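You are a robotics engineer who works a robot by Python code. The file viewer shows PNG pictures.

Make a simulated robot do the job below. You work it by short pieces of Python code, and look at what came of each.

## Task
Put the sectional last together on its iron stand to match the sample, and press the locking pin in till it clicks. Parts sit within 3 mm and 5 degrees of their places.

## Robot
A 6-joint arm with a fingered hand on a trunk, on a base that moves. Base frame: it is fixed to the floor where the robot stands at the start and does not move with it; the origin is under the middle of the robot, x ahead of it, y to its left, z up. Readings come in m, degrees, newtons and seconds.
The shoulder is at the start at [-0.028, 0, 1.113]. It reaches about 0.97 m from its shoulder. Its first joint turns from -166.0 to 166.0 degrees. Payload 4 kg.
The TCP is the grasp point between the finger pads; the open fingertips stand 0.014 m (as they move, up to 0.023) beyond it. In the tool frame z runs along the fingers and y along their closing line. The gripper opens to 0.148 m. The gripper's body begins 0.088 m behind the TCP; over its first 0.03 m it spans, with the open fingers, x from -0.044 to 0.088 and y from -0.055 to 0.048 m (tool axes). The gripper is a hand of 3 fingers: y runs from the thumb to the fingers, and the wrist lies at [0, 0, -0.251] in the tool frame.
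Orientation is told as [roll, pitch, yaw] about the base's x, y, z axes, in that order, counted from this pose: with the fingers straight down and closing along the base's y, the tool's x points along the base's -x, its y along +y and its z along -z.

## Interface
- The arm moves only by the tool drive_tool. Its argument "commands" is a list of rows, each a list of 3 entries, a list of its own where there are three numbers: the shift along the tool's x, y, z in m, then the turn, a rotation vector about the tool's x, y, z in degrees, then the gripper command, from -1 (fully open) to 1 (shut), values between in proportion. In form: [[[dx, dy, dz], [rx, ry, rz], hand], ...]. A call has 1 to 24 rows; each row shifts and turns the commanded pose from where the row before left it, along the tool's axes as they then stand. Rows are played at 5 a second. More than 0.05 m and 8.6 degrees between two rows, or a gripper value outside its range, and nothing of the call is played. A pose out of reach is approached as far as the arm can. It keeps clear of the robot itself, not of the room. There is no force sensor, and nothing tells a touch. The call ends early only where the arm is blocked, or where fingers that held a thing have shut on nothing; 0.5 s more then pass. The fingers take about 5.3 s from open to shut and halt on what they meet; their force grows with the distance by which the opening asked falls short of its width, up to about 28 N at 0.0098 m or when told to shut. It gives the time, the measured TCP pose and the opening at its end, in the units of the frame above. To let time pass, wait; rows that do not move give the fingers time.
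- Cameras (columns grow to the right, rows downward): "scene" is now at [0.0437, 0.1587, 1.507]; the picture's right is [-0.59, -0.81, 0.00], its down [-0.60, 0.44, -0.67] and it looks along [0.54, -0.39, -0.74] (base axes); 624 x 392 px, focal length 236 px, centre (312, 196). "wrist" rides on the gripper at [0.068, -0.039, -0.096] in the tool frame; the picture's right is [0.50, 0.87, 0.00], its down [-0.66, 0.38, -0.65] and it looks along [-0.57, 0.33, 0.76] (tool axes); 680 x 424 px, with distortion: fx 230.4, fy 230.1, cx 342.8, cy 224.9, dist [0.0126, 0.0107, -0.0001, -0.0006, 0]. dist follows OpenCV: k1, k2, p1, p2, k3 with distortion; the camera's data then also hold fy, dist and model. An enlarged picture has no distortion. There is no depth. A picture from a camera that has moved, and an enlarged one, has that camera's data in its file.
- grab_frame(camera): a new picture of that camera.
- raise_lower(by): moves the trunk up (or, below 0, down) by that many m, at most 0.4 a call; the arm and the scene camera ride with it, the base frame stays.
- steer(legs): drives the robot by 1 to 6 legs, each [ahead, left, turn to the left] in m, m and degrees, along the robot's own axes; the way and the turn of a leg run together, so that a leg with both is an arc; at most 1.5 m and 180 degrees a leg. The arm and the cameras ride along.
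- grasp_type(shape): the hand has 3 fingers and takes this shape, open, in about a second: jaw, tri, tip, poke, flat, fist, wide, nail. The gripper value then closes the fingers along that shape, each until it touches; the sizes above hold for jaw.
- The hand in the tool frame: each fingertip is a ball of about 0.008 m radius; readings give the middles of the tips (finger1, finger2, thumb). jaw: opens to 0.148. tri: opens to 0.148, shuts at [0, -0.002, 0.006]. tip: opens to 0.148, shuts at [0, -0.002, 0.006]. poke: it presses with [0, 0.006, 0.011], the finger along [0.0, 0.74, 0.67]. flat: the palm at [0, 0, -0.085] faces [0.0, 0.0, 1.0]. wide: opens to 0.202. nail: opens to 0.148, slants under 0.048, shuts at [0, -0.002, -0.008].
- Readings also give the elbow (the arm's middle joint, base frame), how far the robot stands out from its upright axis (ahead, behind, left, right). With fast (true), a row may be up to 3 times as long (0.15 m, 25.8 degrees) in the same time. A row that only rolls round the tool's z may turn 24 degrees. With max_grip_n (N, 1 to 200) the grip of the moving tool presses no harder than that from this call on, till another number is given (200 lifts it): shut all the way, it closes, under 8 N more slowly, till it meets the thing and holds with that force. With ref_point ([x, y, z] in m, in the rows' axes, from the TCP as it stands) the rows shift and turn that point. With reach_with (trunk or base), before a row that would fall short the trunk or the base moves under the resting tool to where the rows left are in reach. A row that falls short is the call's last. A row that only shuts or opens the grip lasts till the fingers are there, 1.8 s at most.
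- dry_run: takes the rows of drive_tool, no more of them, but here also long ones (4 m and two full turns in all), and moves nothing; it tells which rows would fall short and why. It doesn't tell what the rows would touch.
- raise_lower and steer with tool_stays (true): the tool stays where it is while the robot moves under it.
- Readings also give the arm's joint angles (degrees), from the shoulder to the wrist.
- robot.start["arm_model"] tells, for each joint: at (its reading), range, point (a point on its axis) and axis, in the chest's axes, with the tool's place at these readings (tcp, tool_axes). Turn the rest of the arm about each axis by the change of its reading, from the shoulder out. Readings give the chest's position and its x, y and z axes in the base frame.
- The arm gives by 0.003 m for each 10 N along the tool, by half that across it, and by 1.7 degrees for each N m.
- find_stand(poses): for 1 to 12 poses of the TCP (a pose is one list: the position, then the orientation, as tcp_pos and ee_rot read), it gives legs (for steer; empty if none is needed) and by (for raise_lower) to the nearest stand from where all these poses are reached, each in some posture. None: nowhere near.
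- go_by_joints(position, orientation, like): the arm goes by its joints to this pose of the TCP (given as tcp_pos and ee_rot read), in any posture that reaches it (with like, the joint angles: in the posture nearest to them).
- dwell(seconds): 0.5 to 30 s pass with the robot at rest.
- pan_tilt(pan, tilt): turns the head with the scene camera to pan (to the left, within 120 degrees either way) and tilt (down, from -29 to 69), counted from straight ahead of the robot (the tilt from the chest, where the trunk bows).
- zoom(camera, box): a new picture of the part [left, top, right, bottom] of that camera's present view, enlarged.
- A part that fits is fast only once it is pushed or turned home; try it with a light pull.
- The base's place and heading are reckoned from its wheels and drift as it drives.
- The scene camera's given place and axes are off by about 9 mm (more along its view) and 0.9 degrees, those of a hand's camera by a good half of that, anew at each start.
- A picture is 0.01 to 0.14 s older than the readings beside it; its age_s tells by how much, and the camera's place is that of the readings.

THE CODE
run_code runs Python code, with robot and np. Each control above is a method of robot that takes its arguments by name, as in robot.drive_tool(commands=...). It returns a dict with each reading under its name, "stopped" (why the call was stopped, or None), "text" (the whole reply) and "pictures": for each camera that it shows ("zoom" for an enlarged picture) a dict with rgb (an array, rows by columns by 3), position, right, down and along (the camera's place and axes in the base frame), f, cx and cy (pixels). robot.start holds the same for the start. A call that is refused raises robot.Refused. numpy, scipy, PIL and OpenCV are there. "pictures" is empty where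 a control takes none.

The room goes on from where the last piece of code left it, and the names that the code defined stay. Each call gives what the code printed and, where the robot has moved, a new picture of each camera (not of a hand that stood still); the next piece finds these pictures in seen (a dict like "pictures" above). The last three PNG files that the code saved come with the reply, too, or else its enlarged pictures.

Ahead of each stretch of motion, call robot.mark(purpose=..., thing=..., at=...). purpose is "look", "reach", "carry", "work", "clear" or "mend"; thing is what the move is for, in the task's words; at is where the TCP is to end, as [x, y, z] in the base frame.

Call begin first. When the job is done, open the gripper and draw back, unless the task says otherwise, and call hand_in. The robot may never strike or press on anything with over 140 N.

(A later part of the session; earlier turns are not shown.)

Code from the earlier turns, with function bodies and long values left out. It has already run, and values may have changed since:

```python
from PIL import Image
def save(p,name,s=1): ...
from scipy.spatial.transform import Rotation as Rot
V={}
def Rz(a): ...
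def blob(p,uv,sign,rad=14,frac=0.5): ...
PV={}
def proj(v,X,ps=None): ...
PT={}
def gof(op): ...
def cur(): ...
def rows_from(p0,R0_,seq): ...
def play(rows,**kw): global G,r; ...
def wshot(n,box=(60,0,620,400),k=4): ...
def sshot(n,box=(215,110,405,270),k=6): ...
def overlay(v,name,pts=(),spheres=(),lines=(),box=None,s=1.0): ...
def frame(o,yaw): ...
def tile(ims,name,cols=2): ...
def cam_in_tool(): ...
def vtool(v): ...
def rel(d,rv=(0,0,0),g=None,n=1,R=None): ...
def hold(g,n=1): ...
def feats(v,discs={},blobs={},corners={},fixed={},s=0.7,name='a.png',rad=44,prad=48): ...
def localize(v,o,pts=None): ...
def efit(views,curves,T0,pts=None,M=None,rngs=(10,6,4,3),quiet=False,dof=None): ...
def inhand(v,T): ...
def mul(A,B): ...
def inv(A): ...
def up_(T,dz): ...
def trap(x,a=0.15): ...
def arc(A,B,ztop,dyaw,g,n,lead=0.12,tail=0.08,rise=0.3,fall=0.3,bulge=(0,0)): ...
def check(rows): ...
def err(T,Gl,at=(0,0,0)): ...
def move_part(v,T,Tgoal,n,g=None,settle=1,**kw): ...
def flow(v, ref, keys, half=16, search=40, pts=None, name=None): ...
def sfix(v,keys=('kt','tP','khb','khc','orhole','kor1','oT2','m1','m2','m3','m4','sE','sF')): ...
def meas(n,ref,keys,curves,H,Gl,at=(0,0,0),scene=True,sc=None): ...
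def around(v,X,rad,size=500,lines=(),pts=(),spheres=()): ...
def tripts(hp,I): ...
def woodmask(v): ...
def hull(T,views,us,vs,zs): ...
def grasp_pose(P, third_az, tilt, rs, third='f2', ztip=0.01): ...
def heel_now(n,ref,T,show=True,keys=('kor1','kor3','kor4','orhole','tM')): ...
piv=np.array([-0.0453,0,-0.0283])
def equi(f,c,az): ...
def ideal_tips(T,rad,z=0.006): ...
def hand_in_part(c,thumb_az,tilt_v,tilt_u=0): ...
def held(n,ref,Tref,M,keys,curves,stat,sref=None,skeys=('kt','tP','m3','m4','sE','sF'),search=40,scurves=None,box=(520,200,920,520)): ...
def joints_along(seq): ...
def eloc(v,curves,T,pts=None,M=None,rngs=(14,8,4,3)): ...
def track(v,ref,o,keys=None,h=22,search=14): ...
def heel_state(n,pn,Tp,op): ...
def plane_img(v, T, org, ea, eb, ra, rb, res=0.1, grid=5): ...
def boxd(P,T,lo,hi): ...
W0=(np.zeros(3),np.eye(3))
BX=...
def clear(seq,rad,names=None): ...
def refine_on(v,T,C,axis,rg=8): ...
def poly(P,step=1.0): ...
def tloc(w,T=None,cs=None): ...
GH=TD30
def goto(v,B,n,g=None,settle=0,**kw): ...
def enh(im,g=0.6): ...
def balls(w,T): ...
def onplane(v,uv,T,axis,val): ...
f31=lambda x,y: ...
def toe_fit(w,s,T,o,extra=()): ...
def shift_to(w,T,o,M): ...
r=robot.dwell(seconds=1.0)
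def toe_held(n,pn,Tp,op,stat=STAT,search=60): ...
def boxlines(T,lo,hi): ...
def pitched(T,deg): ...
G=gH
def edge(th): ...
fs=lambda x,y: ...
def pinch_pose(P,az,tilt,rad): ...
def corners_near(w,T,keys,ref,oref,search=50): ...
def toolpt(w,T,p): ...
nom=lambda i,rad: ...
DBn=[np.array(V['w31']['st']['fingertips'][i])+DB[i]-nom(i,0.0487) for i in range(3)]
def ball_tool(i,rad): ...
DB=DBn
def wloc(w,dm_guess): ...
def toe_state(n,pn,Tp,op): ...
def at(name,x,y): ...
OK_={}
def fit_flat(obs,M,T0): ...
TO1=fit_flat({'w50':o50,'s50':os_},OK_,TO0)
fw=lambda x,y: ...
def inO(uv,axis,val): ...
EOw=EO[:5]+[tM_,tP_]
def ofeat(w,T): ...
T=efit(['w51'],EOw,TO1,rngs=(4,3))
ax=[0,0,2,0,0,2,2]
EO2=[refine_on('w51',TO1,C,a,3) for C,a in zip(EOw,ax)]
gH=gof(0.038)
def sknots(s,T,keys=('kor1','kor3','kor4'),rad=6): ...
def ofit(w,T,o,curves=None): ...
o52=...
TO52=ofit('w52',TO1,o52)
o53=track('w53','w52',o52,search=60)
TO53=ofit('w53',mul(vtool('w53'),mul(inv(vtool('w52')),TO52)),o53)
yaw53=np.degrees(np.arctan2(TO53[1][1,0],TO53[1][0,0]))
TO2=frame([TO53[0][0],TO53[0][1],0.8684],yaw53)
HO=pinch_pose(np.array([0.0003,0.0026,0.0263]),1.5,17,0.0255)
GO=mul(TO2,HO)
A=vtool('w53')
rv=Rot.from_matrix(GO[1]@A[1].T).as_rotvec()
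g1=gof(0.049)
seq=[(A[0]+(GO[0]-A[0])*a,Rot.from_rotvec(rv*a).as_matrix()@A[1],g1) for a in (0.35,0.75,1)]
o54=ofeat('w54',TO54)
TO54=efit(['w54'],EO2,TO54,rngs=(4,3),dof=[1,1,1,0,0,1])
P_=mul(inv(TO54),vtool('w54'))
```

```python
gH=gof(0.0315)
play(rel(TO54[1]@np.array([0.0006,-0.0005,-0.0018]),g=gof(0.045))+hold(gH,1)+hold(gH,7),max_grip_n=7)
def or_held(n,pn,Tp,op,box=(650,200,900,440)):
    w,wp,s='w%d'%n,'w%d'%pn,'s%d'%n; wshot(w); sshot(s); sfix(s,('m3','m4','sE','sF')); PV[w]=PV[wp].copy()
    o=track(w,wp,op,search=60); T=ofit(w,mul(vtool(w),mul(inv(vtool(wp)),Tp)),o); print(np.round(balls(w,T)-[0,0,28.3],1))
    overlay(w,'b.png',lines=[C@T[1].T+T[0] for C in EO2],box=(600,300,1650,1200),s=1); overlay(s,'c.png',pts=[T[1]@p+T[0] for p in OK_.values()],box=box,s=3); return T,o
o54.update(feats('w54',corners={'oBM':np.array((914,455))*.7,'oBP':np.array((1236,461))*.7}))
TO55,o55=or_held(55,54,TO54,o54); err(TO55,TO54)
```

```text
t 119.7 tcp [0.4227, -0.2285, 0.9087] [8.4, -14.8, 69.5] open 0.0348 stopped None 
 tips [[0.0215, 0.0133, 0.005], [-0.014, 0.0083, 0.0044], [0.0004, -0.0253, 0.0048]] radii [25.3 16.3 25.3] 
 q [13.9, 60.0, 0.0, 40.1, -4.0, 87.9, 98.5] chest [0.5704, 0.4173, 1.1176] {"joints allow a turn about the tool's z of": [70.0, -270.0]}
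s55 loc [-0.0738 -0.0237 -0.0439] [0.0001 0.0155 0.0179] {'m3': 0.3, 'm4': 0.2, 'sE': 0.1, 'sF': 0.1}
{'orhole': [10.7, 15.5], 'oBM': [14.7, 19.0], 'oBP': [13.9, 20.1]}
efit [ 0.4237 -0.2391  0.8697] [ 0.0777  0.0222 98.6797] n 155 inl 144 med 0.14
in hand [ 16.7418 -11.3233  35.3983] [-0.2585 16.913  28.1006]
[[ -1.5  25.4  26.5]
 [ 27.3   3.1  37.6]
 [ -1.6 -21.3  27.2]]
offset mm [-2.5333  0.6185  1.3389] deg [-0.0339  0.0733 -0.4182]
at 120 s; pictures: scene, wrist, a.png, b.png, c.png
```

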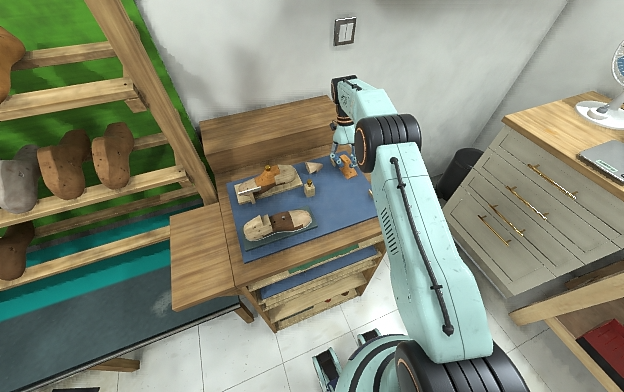

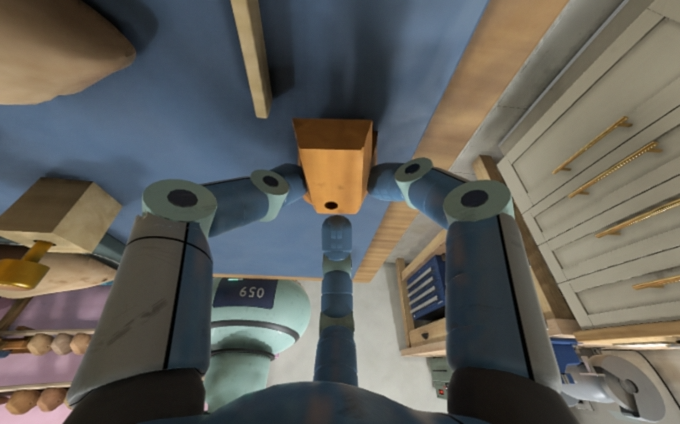

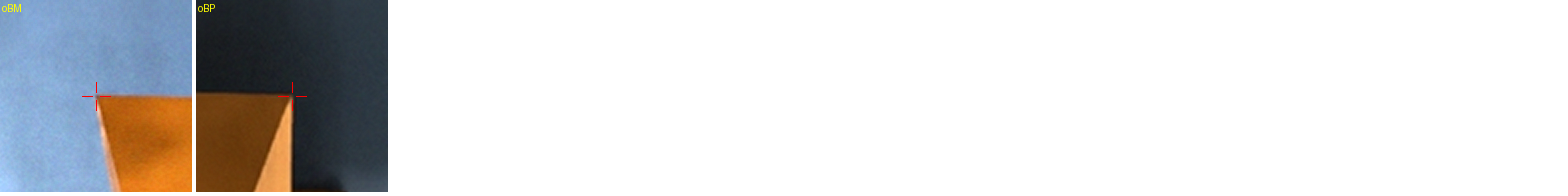

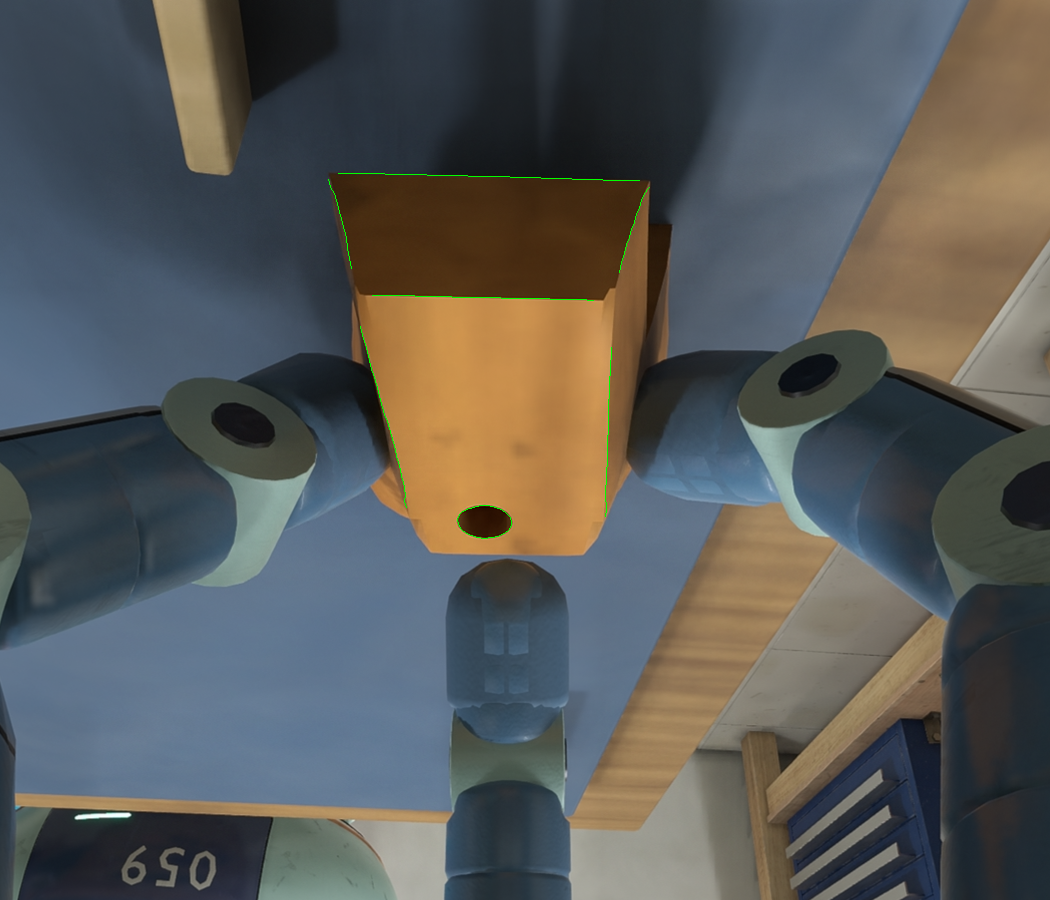

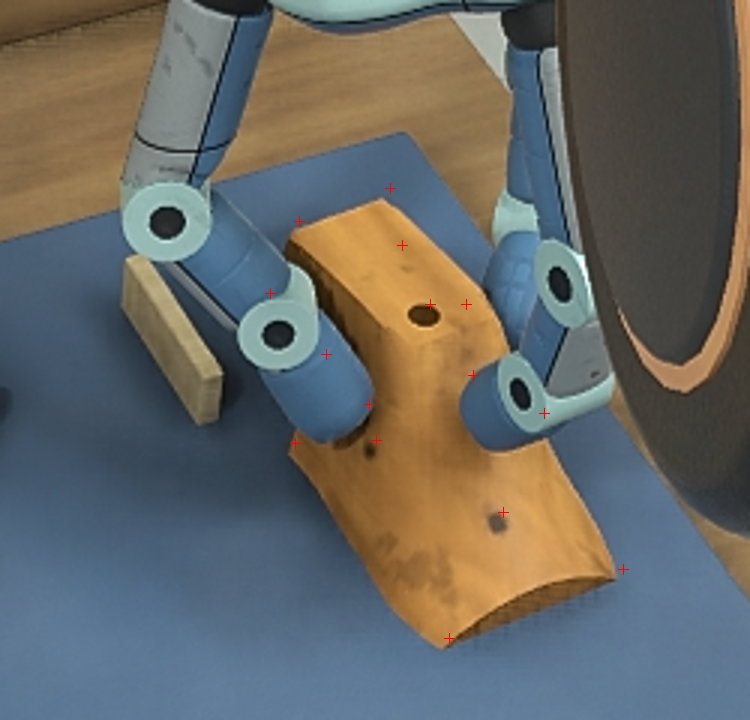

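```python
robot.mark(purpose='carry',thing='orange instep of the last',at=[float(a) for a in mul(GH,HO)[0]])
play(rel([0,0,0.006],n=2)+hold(G,2))
TO56,o56=or_held(56,55,TO55,o55); err(TO56,TO55)
```

```text
t 120.6 tcp [0.4227, -0.2294, 0.9135] [8.4, -14.9, 69.5] open 0.0342 stopped None 
 tips [[0.0211, 0.0134, 0.0056], [-0.0125, 0.0067, 0.0014], [0.0001, -0.0248, 0.0054]] radii [25.  14.2 24.8] 
 q [13.9, 59.7, 0.0, 39.8, -4.0, 88.4, 98.5] chest [0.5705, 0.4172, 1.1176] {"joints allow a turn about the tool's z of": [70.0, -270.0]}
s56 loc [-0.0759 -0.0291 -0.0267] [-0.0054  0.0151  0.0196] {'m3': 0.3, 'm4': 0.2, 'sE': 0.1, 'sF': 0.1}
lost oBP 0.52964383
{'orhole': [5.6, -4.0], 'oBM': [-3.3, 7.7]}
efit [ 0.4266 -0.2412  0.872 ] [-2.5311  3.2643 98.7989] n 153 inl 148 med 0.11
in hand [ 17.6776 -13.2114  36.2105] [-2.7072 20.1711 28.1896]
[[ -1.   25.3  28.5]
 [ 23.5   1.8  42.7]
 [ -1.2 -21.   27.1]]
offset mm [ 2.9276 -2.1422  2.2432] deg [-2.8076 -3.0703  0.194 ]
at 121 s; pictures: scene, wrist, b.png, c.png
```

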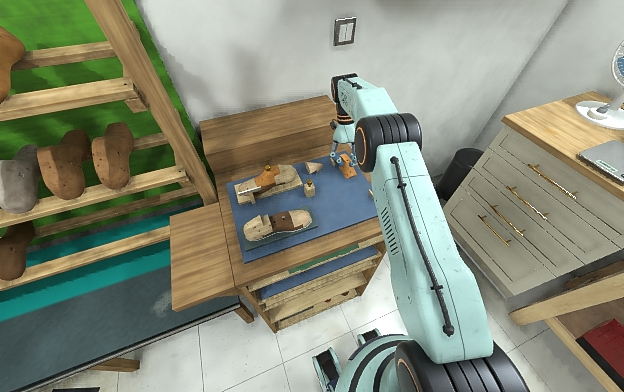

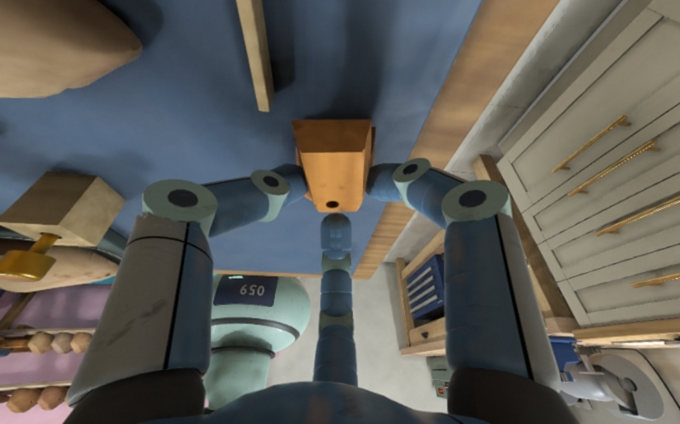

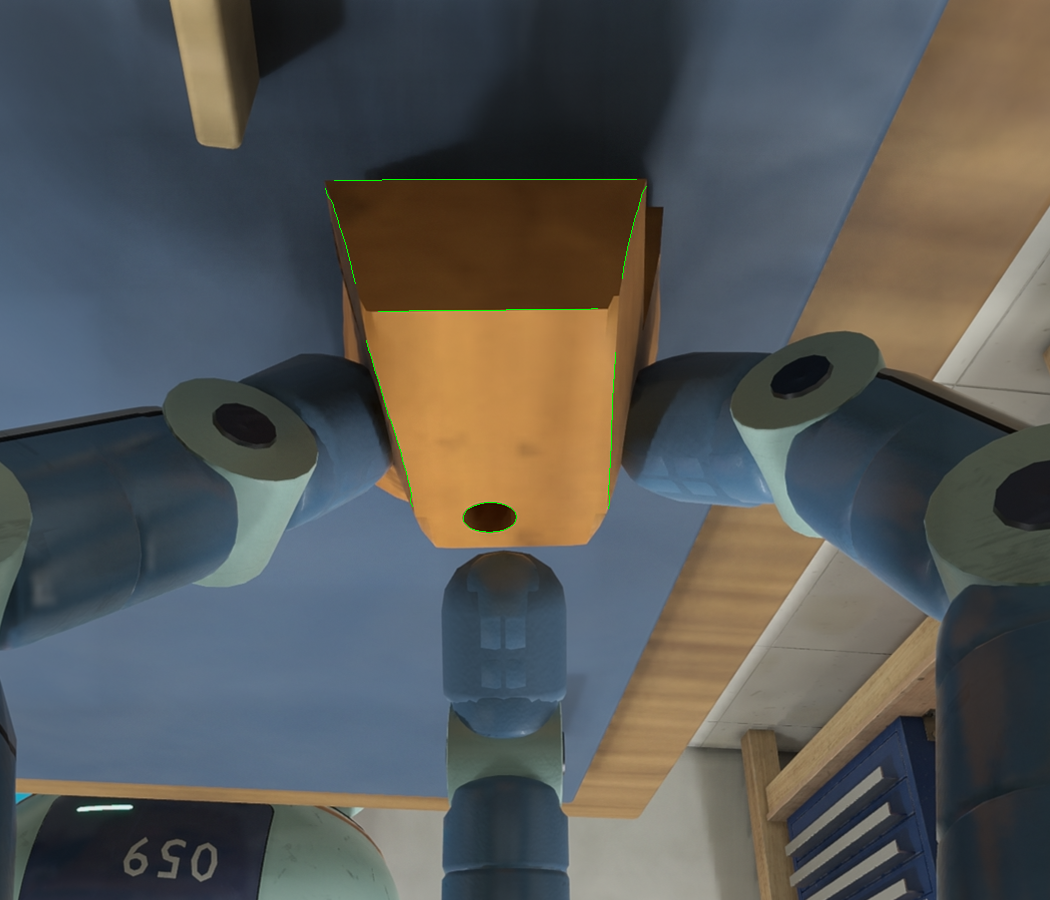

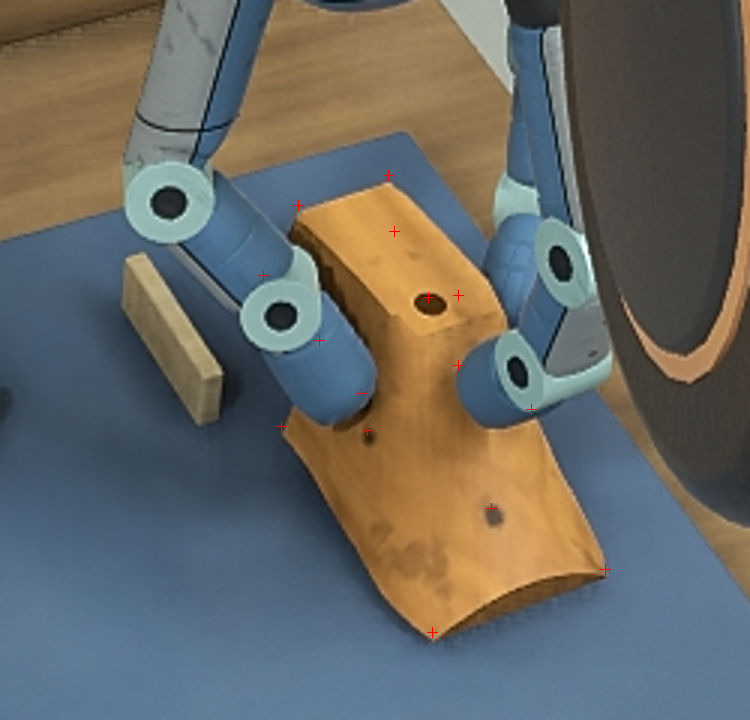

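```python
for k,uv,z in [('slA',(790,468),0.883),('slB',(833,470),0.883),('slC',(848,393),0.8684)]: PT[k]=onplane('w54',uv,W0,2,z)
PT['dcy']=onplane('w54',((134-60)*4,54*4),W0,2,0.874); PT['blkD']=onplane('w54',((112-60)*4,196*4),W0,2,0.8684)
ST3=['slA','slB','slC','dcy','blkA','m1']
for n,T,o_ in ((55,TO55,o55),(56,TO56,o56)):
    w='w%d'%n; H_=mul(inv(vtool(w)),T); localize(w,flow(w,'w54',ST3,search=30)); T=mul(vtool(w),H_); globals()['TO%d'%n]=T
    print({k:round((T[1]@OK_[k]+T[0])[2]*1e3-868.4-OK_[k][2]*1e3,1) for k in ('oT1','oT2','oCP','oCM')})
    print({k:np.round(proj('s%d'%n,T[1]@OK_[k]+T[0])-uv,1).tolist() for k,uv in sknots('s%d'%n,T,('kor1','kor3')).items()})
fp={'hub1':(1410,675),'hubT':(843,725),'knk1':(1640,795),'f2':(1107,930)}; track('w56','w55',fp,h=24,search=16)
Rt=vtool('w55')[1].T@TO55[1]
for p in [(-1,19.5,24.5+28.3),(-1,-14.3,24.5+28.3)]: print(p,np.round((toolpt('w56',TO56,p)-toolpt('w55',TO55,p))@Rt,2))
tile([around(s,TO56[0]+[0,0.01,0.015],0.055,size=600) for s in ('s55','s56')],'a.png',2)
```

```text
lost blkA 0.58
lost m1 0.69
w55 loc [ 0.5816  0.0919 -1.3514] [-0.0083  0.0966 -0.1872] {'slA': 1.1, 'slB': 0.7, 'slC': 1.0, 'dcy': 3.5}
  tool [ 0.4225 -0.2292  0.9079] [  8.5335 -14.6448  69.2289]
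{'oT1': np.float64(-0.1), 'oT2': np.float64(-0.3), 'oCP': np.float64(-0.1), 'oCM': np.float64(-0.2)}
{'kor1': [-0.1, 0.5], 'kor3': [0.0, 0.6]}
lost blkA 0.58
lost m1 0.71
w56 loc [-0.7307  0.8652  0.1013] [ 0.0344  0.1118 -0.1128] {'slA': 1.0, 'slB': 0.3, 'slC': 0.8, 'dcy': 2.5}
  tool [ 0.4224 -0.2294  0.913 ] [  8.4502 -14.7589  69.3485]
{'oT1': np.float64(-0.1), 'oT2': np.float64(1.7), 'oCP': np.float64(3.2), 'oCM': np.float64(5.1)}
{'kor1': [-0.0, 0.1], 'kor3': [0.1, 0.3]}
{'hub1': [-7.2, 1.3], 'hubT': [1.7, 0.8], 'knk1': [-7.1, -0.1], 'f2': [-3.2, -5.6]}
(-1, 19.5, 52.8) [-0.09 -0.18 -2.13]
(-1, -14.3, 52.8) [ 0.05 -0.15 -0.67]
at 121 s; pictures: a.png
```

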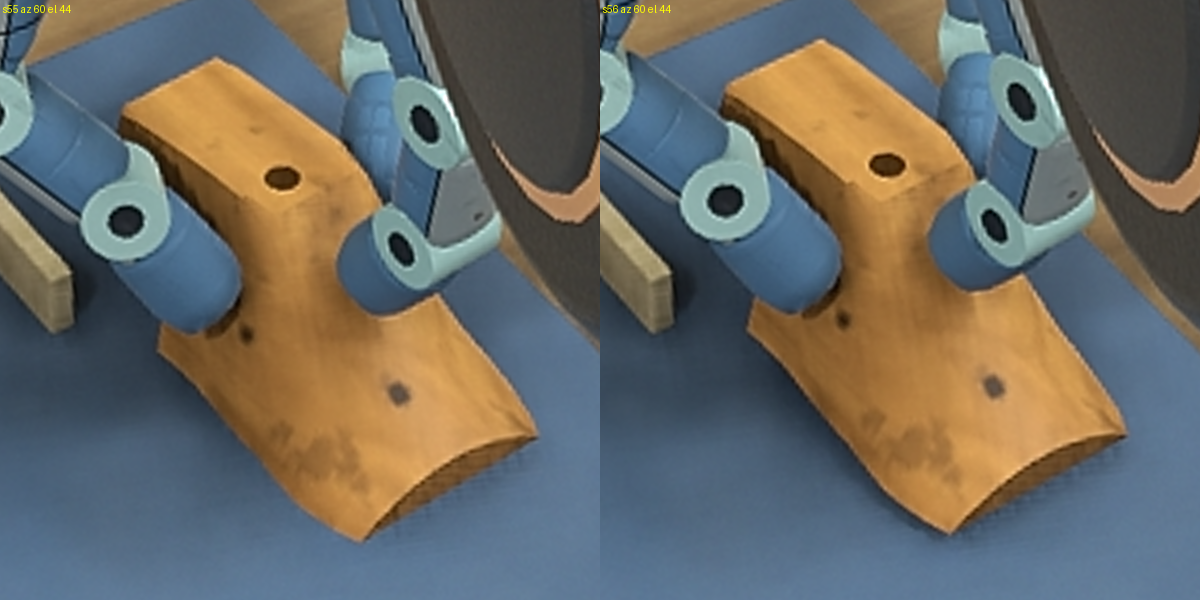

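```python
ims3=[]
for n in (52,53,55,56):
    Bw=(balls('w%d'%n,W0)-[0,0,28.3])*1e-3
    for v in ('w%d'%n,'s%d'%n): ims3.append(enh(around(v,Bw[1],0.016,size=400,spheres=[(Bw[1],0.0088)],pts=[Bw[1]])))
tile(ims3[::2]+ims3[1::2],'a.png',4)
```

```text
at 121 s; pictures: a.png
```

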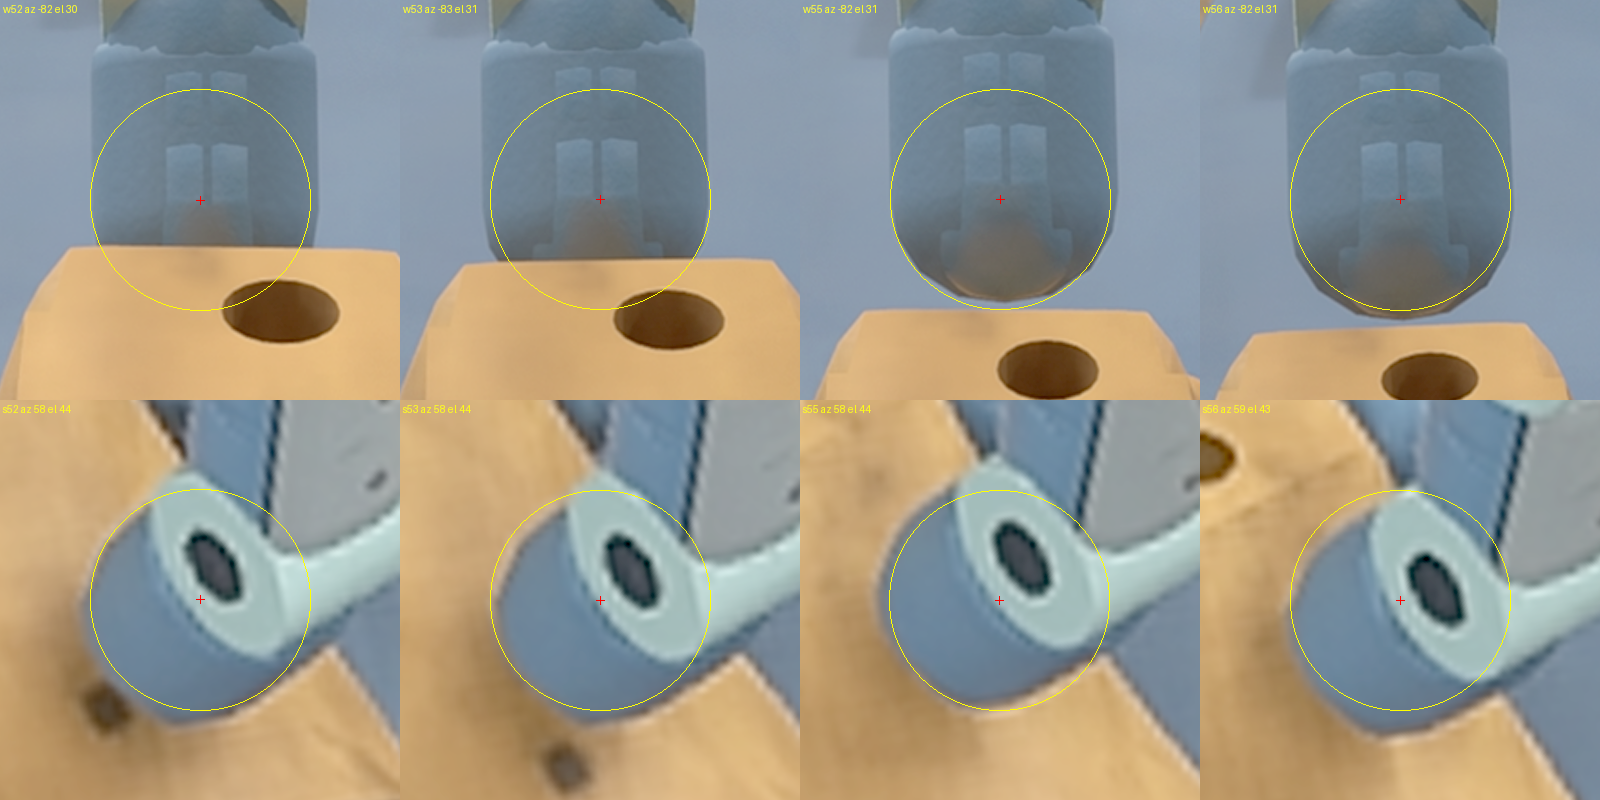

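```python
from scipy.spatial import ConvexHull, cKDTree
def surf(Pts,n=6000):
    Pts=np.array(Pts,float); h=ConvexHull(Pts); out=[]
    for s_ in h.simplices:
        a,b,c=Pts[s_]; m=max(2,int(max(np.linalg.norm(b-a),np.linalg.norm(c-a))/1.2))
        out+=[a+(b-a)*i/m+(c-a)*j/m for i in range(m+1) for j in range(m+1-i)]
    return np.array(out)
sec=lambda u,l:[(u,v,z) for v,z in l]
OS=np.vstack([surf(sec(-33.6,[(16.8,23.15),(-15.6,23.15),(12.3,41.2),(-10.7,41.2)])+sec(-12.3,[(19.1,23.15),(-15,23.15),(13.6,41.2),(-9.6,41.2)])),
  surf(sec(-12.3,[(24.2,0),(-20,0),(19.1,23.15),(-15,23.15),(13.6,41.2),(-9.6,41.2)])+sec(8,[(26.5,0),(-21,0),(14,41.2),(-9,41.2)])+sec(30,[(27,0),(-25,0)])+sec(49.3,[(21,0),(-21.5,0),(8,7),(-8,7)]))])
OT=cKDTree(OS)
def finger_pts(i,rad):
    b=ball_tool(i,rad); e=nom(i,1.0)*[1,1,0]; j1=b+e*0.0115-[0,0,0.0165]; j2=np.array([0,0,-0.036])+e*(0.038+rad*0.58)
    return np.vstack([np.linspace(b,j1,5),np.linspace(j1,j2,5)])
def orclear(T,s_,rad): return [round(OT.query(((finger_pts(i,rad)@s_[1].T+s_[0])-T[0])@T[1]*1e3)[0].min()-8.8,1) for i in range(3)]
def pinch_pose1(P,az,tilt,rad):
    R=grasp_pose(P,az,tilt,rad,third='f1')[1]; d=R@(ball_tool(1,rad)-ball_tool(2,rad)); want=Rz(az-90)@np.array([1.,0,0])
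    R=Rot.from_rotvec(np.cross(d/np.linalg.norm(d),want)).as_matrix()@R; m=(ball_tool(1,rad)+ball_tool(2,rad))/2; return (np.array(P)-R@m,R)
HO=pinch_pose1(np.array([-0.0185,0.0017,0.0227]),184,59,0.0265)
for rad in (0.033,0.0265,0.015): print(rad,np.round([(HO[0]+HO[1]@ball_tool(i,rad))*1e3 for i in range(3)],1).tolist(),orclear(W0,HO,rad))
print('cam',(HO[0]+HO[1]@cam_in_tool()[0])*1e3)
TO3=frame(TO55[0]*[1,1,0]+TO55[1][:,0]*0.010*[1,1,0]+[0,0,0.8684],98.6); GO=mul(TO3,HO); A=(vtool('w55')[0]+TO55[1][:,0]*0.010,vtool('w55')[1])
def swing(A,B,n,lift,piv):
    rv=Rot.from_matrix(B[1]@A[1].T).as_rotvec(); a,b=A[0]+A[1]@piv,B[0]+B[1]@piv; out=[]
    for u in np.arange(1,n+1)/n:
        s_=float(trap(u)); Q_=Rot.from_rotvec(rv*s_).as_matrix()@A[1]; out.append((a+(b-a)*s_+np.array(lift)*np.sin(np.pi*u)-Q_@piv,Q_,gof(0.054)))
    return out
seq=swing(A,up_(GO,0.004),17,[0,0,0.012],np.array([0,0,0.01]))
for s_ in seq: print(orclear(TO3,s_,0.0345),end=' ')
clear(seq,0.035,['slat','riser','decoy','pin']); check(rows_from(*A,seq)); Q=joints_along(seq+[GO]); print(np.round(Q[::2],0))
PO=mul(GH,HO); seq2=arc(GO,up_(PO,0.03),PO[0][2]+0.05,85,0,22); Q=joints_along(seq+[GO]+seq2+[PO]); print(np.round(Q[18::3],0))
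```

```text
0.033 [[-44.4, 0.5, 63.5], [-19.0, 31.7, 19.8], [-14.7, -28.1, 20.0]] [np.float64(15.9), np.float64(4.6), np.float64(3.5)]
0.0265 [[-41.1, 0.7, 57.9], [-20.2, 26.0, 22.7], [-16.8, -22.6, 22.7]] [np.float64(9.5), np.float64(-1.1), np.float64(-1.4)]
0.015 [[-35.1, 1.1, 48.0], [-22.3, 15.9, 27.8], [-20.6, -12.8, 27.5]] [np.float64(-1.8), np.float64(-7.8), np.float64(-7.6)]
cam [ 47.5704 -52.9287 123.5455]
[np.float64(5.0), np.float64(16.1), np.float64(6.1)] [np.float64(5.4), np.float64(16.0), np.float64(7.5)] [np.float64(5.6), np.float64(14.5), np.float64(9.3)] [np.float64(5.6), np.float64(12.4), np.float64(10.9)] [np.float64(5.4), np.float64(10.0), np.float64(12.2)] [np.float64(5.7), np.float64(7.3), np.float64(13.1)] [np.float64(7.1), np.float64(4.7), np.float64(13.8)] [np.float64(9.4), np.float64(2.0), np.float64(14.1)] [np.float64(12.2), np.float64(-0.0), np.float64(14.0)] [np.float64(15.1), np.float64(-0.3), np.float64(13.6)] [np.float64(17.9), np.float64(0.9), np.float64(12.9)] [np.float64(20.2), np.float64(2.2), np.float64(11.9)] [np.float64(21.9), np.float64(3.3), np.float64(10.6)] [np.float64(23.0), np.float64(4.3), np.float64(9.1)] [np.float64(23.4), np.float64(5.0), np.float64(7.3)] [np.float64(22.7), np.float64(5.5), np.float64(6.0)] [np.float64(21.1), np.float64(5.7), np.float64(5.4)] {'slat': (13.8, 16), 'riser': (67.2, 0), 'decoy': (24.1, 0), 'pin': (90.3, 8)}
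17 rows; max step 0.0031135379432470824 max turn 6.624654402051351
min [ 13.8  30.8   0.   47.6  -5.3  10.9 -95.    0. ] max [ 27.233  56.006   0.    110.766 127.235  83.069  98.144   0.   ] end [ 27.2  39.8   0.  110.1 127.2  45.5 -95.    0. ]
[[ 14.  56.   0.  48.  -4.  83.  98.   0.]
 [ 14.  48.   0.  62.  -5.  68.  93.   0.]
 [ 14.  40.   0.  77.  -5.  51.  86.   0.]
 [ 15.  35.   0.  89.  -2.  33.  76.   0.]
 [ 17.  31.   0.  98.  13.  17.  53.   0.]
 [ 19.  31.   0. 105.  85.  11. -27.   0.]
 [ 22.  33.   0. 110. 123.  24. -75.   0.]
 [ 26.  37.   0. 111. 127.  39. -90.   0.]
 [ 27.  39.   0. 110. 127.  45. -95.   0.]]
min [  6.3  26.4   0.   47.6  -5.3  10.9 -95.    0. ] max [ 28.042  56.006   0.    114.552 127.235  83.069  98.144   0.   ] end [  6.3  35.1   0.  106.9  63.6  70.2 -88.2   0. ]
[[ 27.  39.   0. 110. 127.  45. -94.   0.]
 [ 28.  32.   0. 112. 119.  43. -87.   0.]
 [ 28.  27.   0. 114. 102.  50. -81.   0.]
 [ 26.  26.   0. 115.  89.  57. -81.   0.]
 [ 21.  27.   0. 113.  79.  64. -82.   0.]
 [ 15.  28.   0. 111.  70.  69. -83.   0.]
 [  7.  30.   0. 108.  63.  72. -84.   0.]
 [  6.  31.   0. 107.  63.  72. -85.   0.]]
at 121 s; pictures: none, as the robot has not moved
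```

```python
import inspect
print(G,gof(0.0315)); print(TO3,TO55,TO56); print({k:np.round(v*1e3,1) for k,v in OK_.items()}); print(DBn,DB)
print(BX)
a=robot.grab_frame(camera='scene'); b=robot.grab_frame(camera='wrist')
Image.fromarray(a['pictures']['scene']['rgb']).resize((1248,784),Image.BICUBIC).save('a.png')
overlay('w56','b.png',lines=[C@TO56[1].T+TO56[0] for C in EO2],s=0.7)
save('s56','c.png') if False else Image.fromarray(V['s56']['rgb']).save('c.png')
```

```text
0.574611748818366 0.574611748818366
(array([ 0.4241, -0.2279,  0.8684]), array([[-0.1495, -0.9888,  0.    ],
       [ 0.9888, -0.1495,  0.    ],
       [ 0.    ,  0.    ,  1.    ]])) (array([ 0.4256, -0.2378,  0.8682]), array([[-0.1477, -0.989 ,  0.003 ],
       [ 0.989 , -0.1477,  0.0007],
       [-0.0003,  0.003 ,  1.    ]])) (array([ 0.427 , -0.2391,  0.872 ]), array([[-0.1509, -0.9873, -0.0503],
       [ 0.987 , -0.1533,  0.049 ],
       [-0.0561, -0.0423,  0.9975]]))
{'oRP': array([-33.6,  11.4,  41.1]), 'oRM': array([-33.6, -10.5,  41.1]), 'oBP': array([-33.6,  16.8,  23.2]), 'oBM': array([-33.6, -15.6,  23.2]), 'oNP': array([-12.4,  19.2,  23. ]), 'oNM': array([-12.6, -14.9,  23.2]), 'oCP': array([-12.3,  24.2,   0.3]), 'orhole': array([ 0. ,  0. , 41.2]), 'oT1': array([49.3, 20.8,  0.1]), 'oT2': array([ 49.3, -21.5,   0.3]), 'kor1': array([35.3, -1.4, 14.3]), 'kor2': array([14. , 22.7, 12.7]), 'kor3': array([  9.5, -15.9,  18.4]), 'kor4': array([  3.6, -14.6,  23.1]), 'oCM': array([-12.3, -20. ,   0.3])}
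[array([0.0017, 0.0009, 0.0047]), array([-0.0004,  0.0008,  0.003 ]), array([ 0.0007, -0.0017,  0.004 ])] [array([0.0017, 0.0009, 0.0047]), array([-0.0004,  0.0008,  0.003 ]), array([ 0.0007, -0.0017,  0.004 ])]
{'heel': ((array([ 0.7331, -0.065 ,  0.911 ]), array([[-0.9985,  0.0551,  0.    ],
       [-0.0551, -0.9985,  0.    ],
       [ 0.    ,  0.    ,  1.    ]])), (-90, -22, -28), (-34, 22, 41)), 'ledge': ((array([ 0.7331, -0.065 ,  0.911 ]), array([[-0.9985,  0.0551,  0.    ],
       [-0.0551, -0.9985,  0.    ],
       [ 0.    ,  0.    ,  1.    ]])), (-34, -20, -28), (-12, 22, 23)), 'dark': ((array([ 0.7331, -0.065 ,  0.911 ]), array([[-0.9985,  0.0551,  0.    ],
       [-0.0551, -0.9985,  0.    ],
       [ 0.    ,  0.    ,  1.    ]])), (-12, -30, -28), (50, 30, 0)), 'dm': ((array([ 0.7331, -0.065 ,  0.911 ]), array([[-0.9985,  0.0551,  0.    ],
       [-0.0551, -0.9985,  0.    ],
       [ 0.    ,  0.    ,  1.    ]])), (23, -4, 0), (32, 4, 11)), 'darkf': ((array([ 0.7331, -0.0645,  0.911 ]), array([[-0.9978,  0.066 ,  0.    ],
       [-0.066 , -0.9978,  0.    ],
       [ 0.    ,  0.    ,  1.    ]])), (50, -33, -28), (77, 33, -13.2)), 'stand': ((array([ 0.7331, -0.065 ,  0.911 ]), array([[-0.9985,  0.0551,  0.    ],
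       [-0.0551, -0.9985,  0.    ],
       [ 0.    ,  0.    ,  1.    ]])), (-104, -42, -45), (124, 42, -28.3)), 'pin': ((array([0., 0., 0.]), array([[1., 0., 0.],
       [0., 1., 0.],
       [0., 0., 1.]])), (582, -175, 900), (600, -157, 937)), 'block': ((array([0., 0., 0.]), array([[1., 0., 0.],
       [0., 1., 0.],
       [0., 0., 1.]])), (576, -182, 860), (607, -151, 908)), 'sample': ((array([0., 0., 0.]), array([[1., 0., 0.],
       [0., 1., 0.],
       [0., 0., 1.]])), (610, -290, 860), (830, -175, 965)), 'dt': ((array([ 0.7331, -0.0645,  0.911 ]), array([[-0.9978,  0.066 ,  0.    ],
       [-0.066 , -0.9978,  0.    ],
       [ 0.    ,  0.    ,  1.    ]])), (56, -4, -13), (65, 4, -2.7)), 'slat': ((array([ 0.4365, -0.27  ,  0.8684]), array([[-0.1231, -0.9924,  0.    ],
       [ 0.9924, -0.1231,  0.    ],
       [ 0.    ,  0.    ,  1.    ]])), (-35, -24, 0), (8, -18.5, 15.2)), 'decoy': ((array([0., 0., 0.]), array([[1., 0., 0.],
       [0., 1., 0.],
       [0., 0., 1.]])), (495, -325, 860), (575, -245, 905)), 'toe': ((array([ 0.7331, -0.0645,  0.911 ]), array([[-0.9978,  0.066 ,  0.    ],
       [-0.066 , -0.9978,  0.    ],
       [ 0.    ,  0.    ,  1.    ]])), (50, -35, -28), (111, 31, 8)), 'riser': ((array([0., 0., 0.]), array([[1., 0., 0.],
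       [0., 1., 0.],
       [0., 0., 1.]])), (300, -700, 850), (950, -405, 975)), 'orTop': ((array([ 0.4365, -0.27  ,  0.8684]), array([[-0.1231, -0.9924,  0.    ],
       [ 0.9924, -0.1231,  0.    ],
       [ 0.    ,  0.    ,  1.    ]])), (-34, -15, 0), (12, 20, 41.2))}
at 121 s; pictures: a.png, b.png, c.png
```

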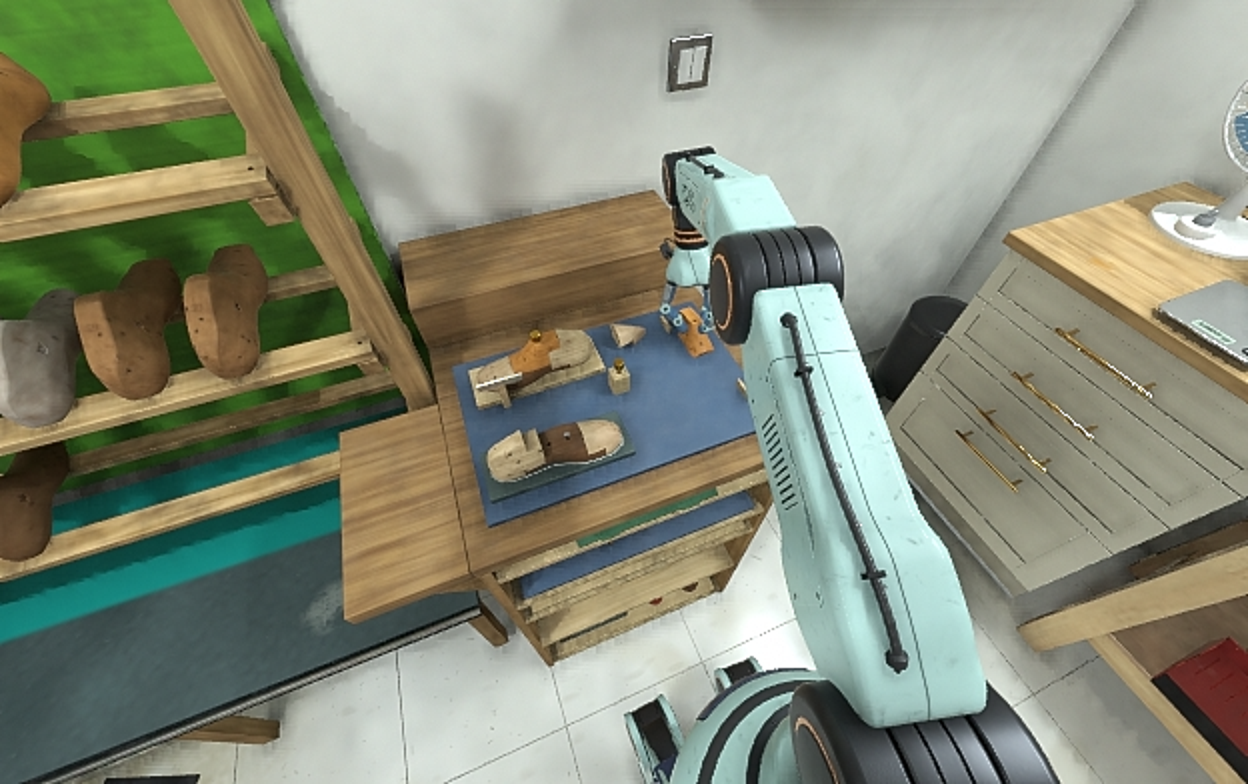

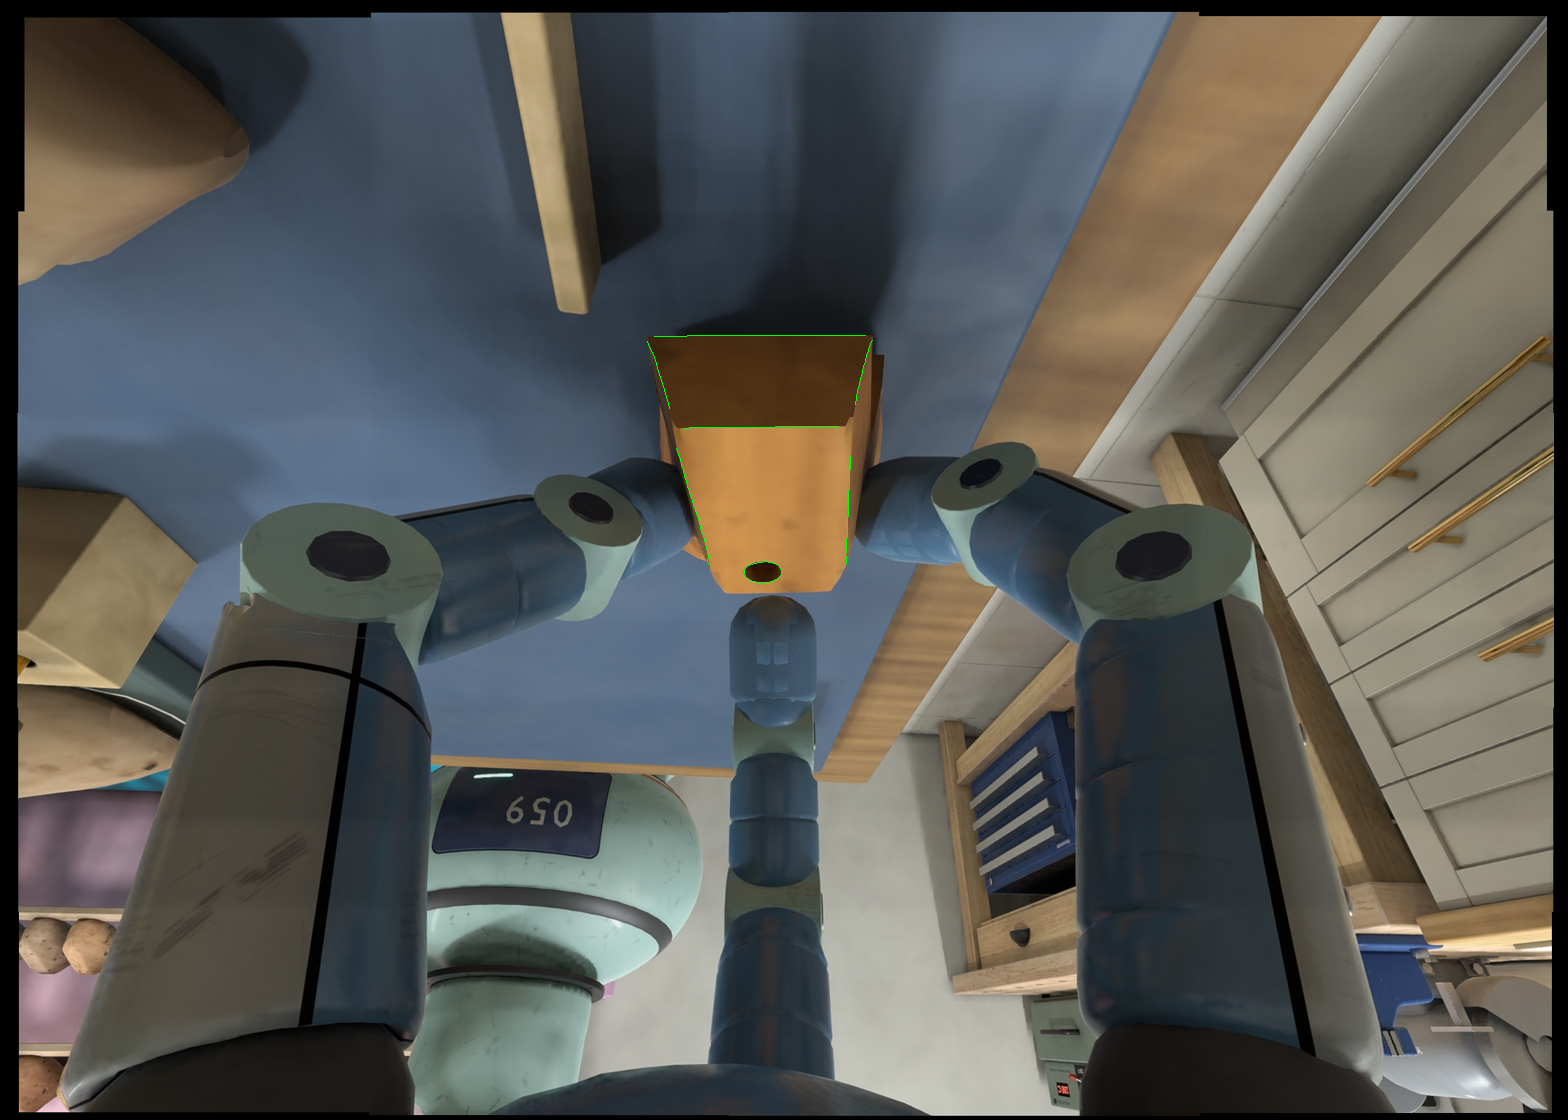

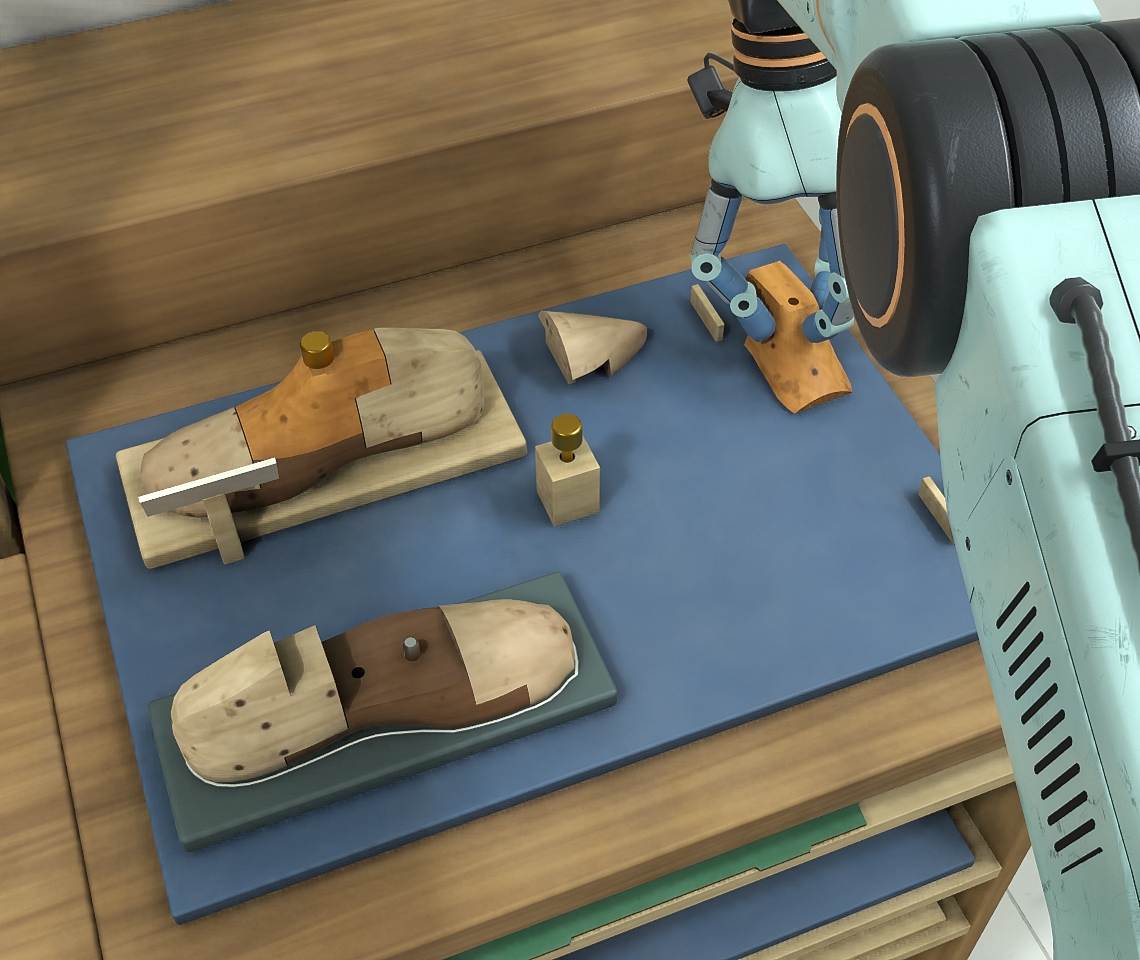

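```python
print(robot.start['arm_model'])
print({k:r[k] for k in r if k not in('pictures','text')})
print('piv' in globals() and piv, 'lift' in globals() and lift)
for tilt,u0 in [(59,-18.5),(62,-18.5),(62,-17.5),(64,-17.5),(66,-18.5)]:
    HO=pinch_pose1([u0*1e-3,0.0017,0.0227],184,tilt,0.0265)
    print(tilt,u0,'tool z',np.round(HO[1][:,2],2),'cam',np.round((HO[0]+HO[1]@cam_in_tool()[0])*1e3))
    for rad in (0.035,0.0265,0.0255,0.0235):
        print('   ',rad,[np.round((HO[0]+HO[1]@ball_tool(i,rad))*1e3,1).tolist() for i in range(3)],orclear((np.zeros(3),np.eye(3)),HO,rad))
```

```text
{'at': [45.3, 1.45, 0.0, 108.22, 6.48, 64.64, -137.79], 'range': [[-164.0, 164.0], [-84.0, 118.0], [0.0, 0.0], [2.0, 147.0], [-164.0, 164.0], [-115.0, 115.0], [-172.0, 172.0]], 'point': [[0.03, 0.0, -0.1675], [0.03, 0.0, 0.0], [0.032, -0.002, 0.1123], [0.0634, -0.0337, 0.3733], [0.1456, -0.1168, 0.3719], [0.3013, -0.2741, 0.2928], [0.3113, -0.2742, 0.2235]], 'axis': [[0.0, 0.0, -1.0], [0.7108, 0.7034, 0.0], [0.0, 0.0, 0.0], [0.7108, 0.7034, 0.0], [0.6623, -0.6693, -0.3366], [0.733, 0.6719, 0.1063], [0.1436, -0.0001, -0.9896]], 'slides': [False, False, False, False, False, False, False], 'tcp': [0.3373, -0.2742, 0.0447], 'tool_axes': [[-0.9896, 0.0, -0.1436], [0.0, 1.0, -0.0001], [0.1436, -0.0001, -0.9896]]}
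{'stopped': None, 'clock': 120.6, 'tcp_pos': [0.4227, -0.2294, 0.9135], 'ee_rot': [8.4, -14.9, 69.5], 'opening': 0.0342, 'shape': 'jaw', 'fingertips': [[0.0211, 0.0134, 0.0056], [-0.0125, 0.0067, 0.0014], [0.0001, -0.0248, 0.0054]], 'joint angles': [13.9, 59.7, 0.0, 39.8, -4.0, 88.4, 98.5], 'elbow': [0.5039, 0.0328, 1.2181], "joints allow a turn about the tool's z of": [70.0, -270.0], 'trunk travel left (down, up)': [-0.264, 0.053], 'robot x, y, heading': [0.5717, 0.36, -87.7], 'stands out': [0.718, 0.285, 0.354, 0.26], 'chest position': [0.5705, 0.4172, 1.1176], 'chest axes': [[0.041, -0.9888, -0.1432], [0.9991, 0.0414, 0.0], [0.0059, -0.1431, 0.9897]], 'head pan, tilt': [-20.9, 52.0]}
[-0.0453  0.     -0.0283] False
59 -18.5 tool z [-0.85 -0.08 -0.51] cam [ 48. -53. 124.]
    0.035 [[-45.4, 0.4, 65.2], [-18.6, 33.4, 18.9], [-14.0, -29.8, 19.2]] [np.float64(17.9), np.float64(5.7), np.float64(4.9)]
    0.0265 [[-41.1, 0.7, 57.9], [-20.2, 26.0, 22.7], [-16.8, -22.6, 22.7]] [np.float64(9.5), np.float64(-1.1), np.float64(-1.4)]
    0.0255 [[-40.5, 0.7, 57.0], [-20.4, 25.1, 23.1], [-17.1, -21.7, 23.1]] [np.float64(8.5), np.float64(-2.0), np.float64(-2.2)]
    0.0235 [[-39.5, 0.8, 55.3], [-20.7, 23.3, 24.0], [-17.8, -20.0, 23.9]] [np.float64(6.5), np.float64(-3.6), np.float64(-3.9)]
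62 -18.5 tool z [-0.88 -0.08 -0.47] cam [ 53. -53. 120.]
    0.035 [[-43.2, 0.6, 66.5], [-18.8, 33.4, 18.8], [-14.2, -29.8, 19.1]] [np.float64(18.3), np.float64(5.8), np.float64(4.9)]
    0.0265 [[-39.2, 0.8, 59.0], [-20.2, 26.0, 22.7], [-16.8, -22.6, 22.7]] [np.float64(9.9), np.float64(-1.1), np.float64(-1.4)]
    0.0255 [[-38.7, 0.9, 58.1], [-20.4, 25.1, 23.2], [-17.1, -21.7, 23.1]] [np.float64(8.9), np.float64(-2.0), np.float64(-2.2)]
    0.0235 [[-37.8, 0.9, 56.4], [-20.7, 23.3, 24.1], [-17.7, -20.0, 24.0]] [np.float64(6.9), np.float64(-3.6), np.float64(-3.9)]
62 -17.5 tool z [-0.88 -0.08 -0.47] cam [ 54. -53. 120.]
    0.035 [[-42.2, 0.6, 66.5], [-17.8, 33.4, 18.8], [-13.2, -29.8, 19.1]] [np.float64(17.9), np.float64(5.4), np.float64(4.8)]
    0.0265 [[-38.2, 0.8, 59.0], [-19.2, 26.0, 22.7], [-15.8, -22.6, 22.7]] [np.float64(9.6), np.float64(-1.2), np.float64(-1.3)]
    0.0255 [[-37.7, 0.9, 58.1], [-19.4, 25.1, 23.2], [-16.1, -21.7, 23.1]] [np.float64(8.6), np.float64(-2.1), np.float64(-2.2)]
    0.0235 [[-36.8, 0.9, 56.4], [-19.7, 23.3, 24.1], [-16.7, -20.0, 24.0]] [np.float64(6.7), np.float64(-3.7), np.float64(-3.9)]
64 -17.5 tool z [-0.89 -0.08 -0.44] cam [ 57. -52. 118.]
    0.035 [[-40.6, 0.7, 67.4], [-18.0, 33.4, 18.8], [-13.3, -29.8, 19.0]] [np.float64(18.3), np.float64(5.4), np.float64(4.8)]
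    0.0265 [[-36.9, 0.9, 59.7], [-19.2, 26.0, 22.7], [-15.8, -22.6, 22.7]] [np.float64(10.0), np.float64(-1.2), np.float64(-1.3)]
    0.0255 [[-36.5, 0.9, 58.8], [-19.3, 25.1, 23.2], [-16.1, -21.7, 23.1]] [np.float64(9.0), np.float64(-2.1), np.float64(-2.2)]
    0.0235 [[-35.6, 1.0, 57.0], [-19.6, 23.3, 24.1], [-16.7, -20.0, 24.0]] [np.float64(7.1), np.float64(-3.7), np.float64(-3.8)]
66 -18.5 tool z [-0.91 -0.09 -0.41] cam [ 59. -52. 115.]
    0.035 [[-40.1, 0.8, 68.1], [-19.1, 33.4, 18.7], [-14.4, -29.8, 18.9]] [np.float64(18.9), np.float64(5.9), np.float64(4.9)]
    0.0265 [[-36.6, 1.0, 60.4], [-20.2, 26.0, 22.7], [-16.8, -22.6, 22.7]] [np.float64(10.6), np.float64(-1.1), np.float64(-1.4)]
    0.0255 [[-36.2, 1.0, 59.5], [-20.3, 25.1, 23.2], [-17.1, -21.7, 23.1]] [np.float64(9.6), np.float64(-2.0), np.float64(-2.2)]
    0.0235 [[-35.4, 1.1, 57.6], [-20.6, 23.3, 24.1], [-17.6, -20.0, 24.0]] [np.float64(7.7), np.float64(-3.6), np.float64(-3.9)]
at 121 s; pictures: none, as the robot has not moved
```

```python
p0,R_=cur(); d=np.array([-0.0015,0.0099,-0.0050])
robot.mark(purpose='mend',thing='orange instep piece of the last',at=[float(a) for a in p0+d])
play(rel(d,n=4)+hold(gof(0.056),1))
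wshot('w57'); sshot('s57'); sfix('s57',('m3','m4','sE','sF')); PV['w57']=PV['w56'].copy()
overlay('w57','b.png',lines=[C@TO3[1].T+TO3[0] for C in EO2],s=0.7)
overlay('s57','c.png',pts=[TO3[1]@p+TO3[0] for p in OK_.values()],box=(650,200,900,460),s=3)
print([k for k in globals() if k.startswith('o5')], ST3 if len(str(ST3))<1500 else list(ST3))
```

```text
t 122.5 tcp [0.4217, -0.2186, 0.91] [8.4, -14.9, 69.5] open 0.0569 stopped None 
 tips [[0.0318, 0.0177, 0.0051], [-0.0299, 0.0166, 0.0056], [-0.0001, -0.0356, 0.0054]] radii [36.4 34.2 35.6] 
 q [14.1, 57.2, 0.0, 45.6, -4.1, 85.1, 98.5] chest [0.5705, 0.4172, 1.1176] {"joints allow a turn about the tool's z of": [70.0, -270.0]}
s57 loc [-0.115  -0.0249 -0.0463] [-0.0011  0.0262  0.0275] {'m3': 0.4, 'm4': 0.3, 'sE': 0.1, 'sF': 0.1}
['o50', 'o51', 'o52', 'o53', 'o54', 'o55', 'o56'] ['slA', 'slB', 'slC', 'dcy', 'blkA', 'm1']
at 123 s; pictures: scene, wrist, b.png, c.png
```

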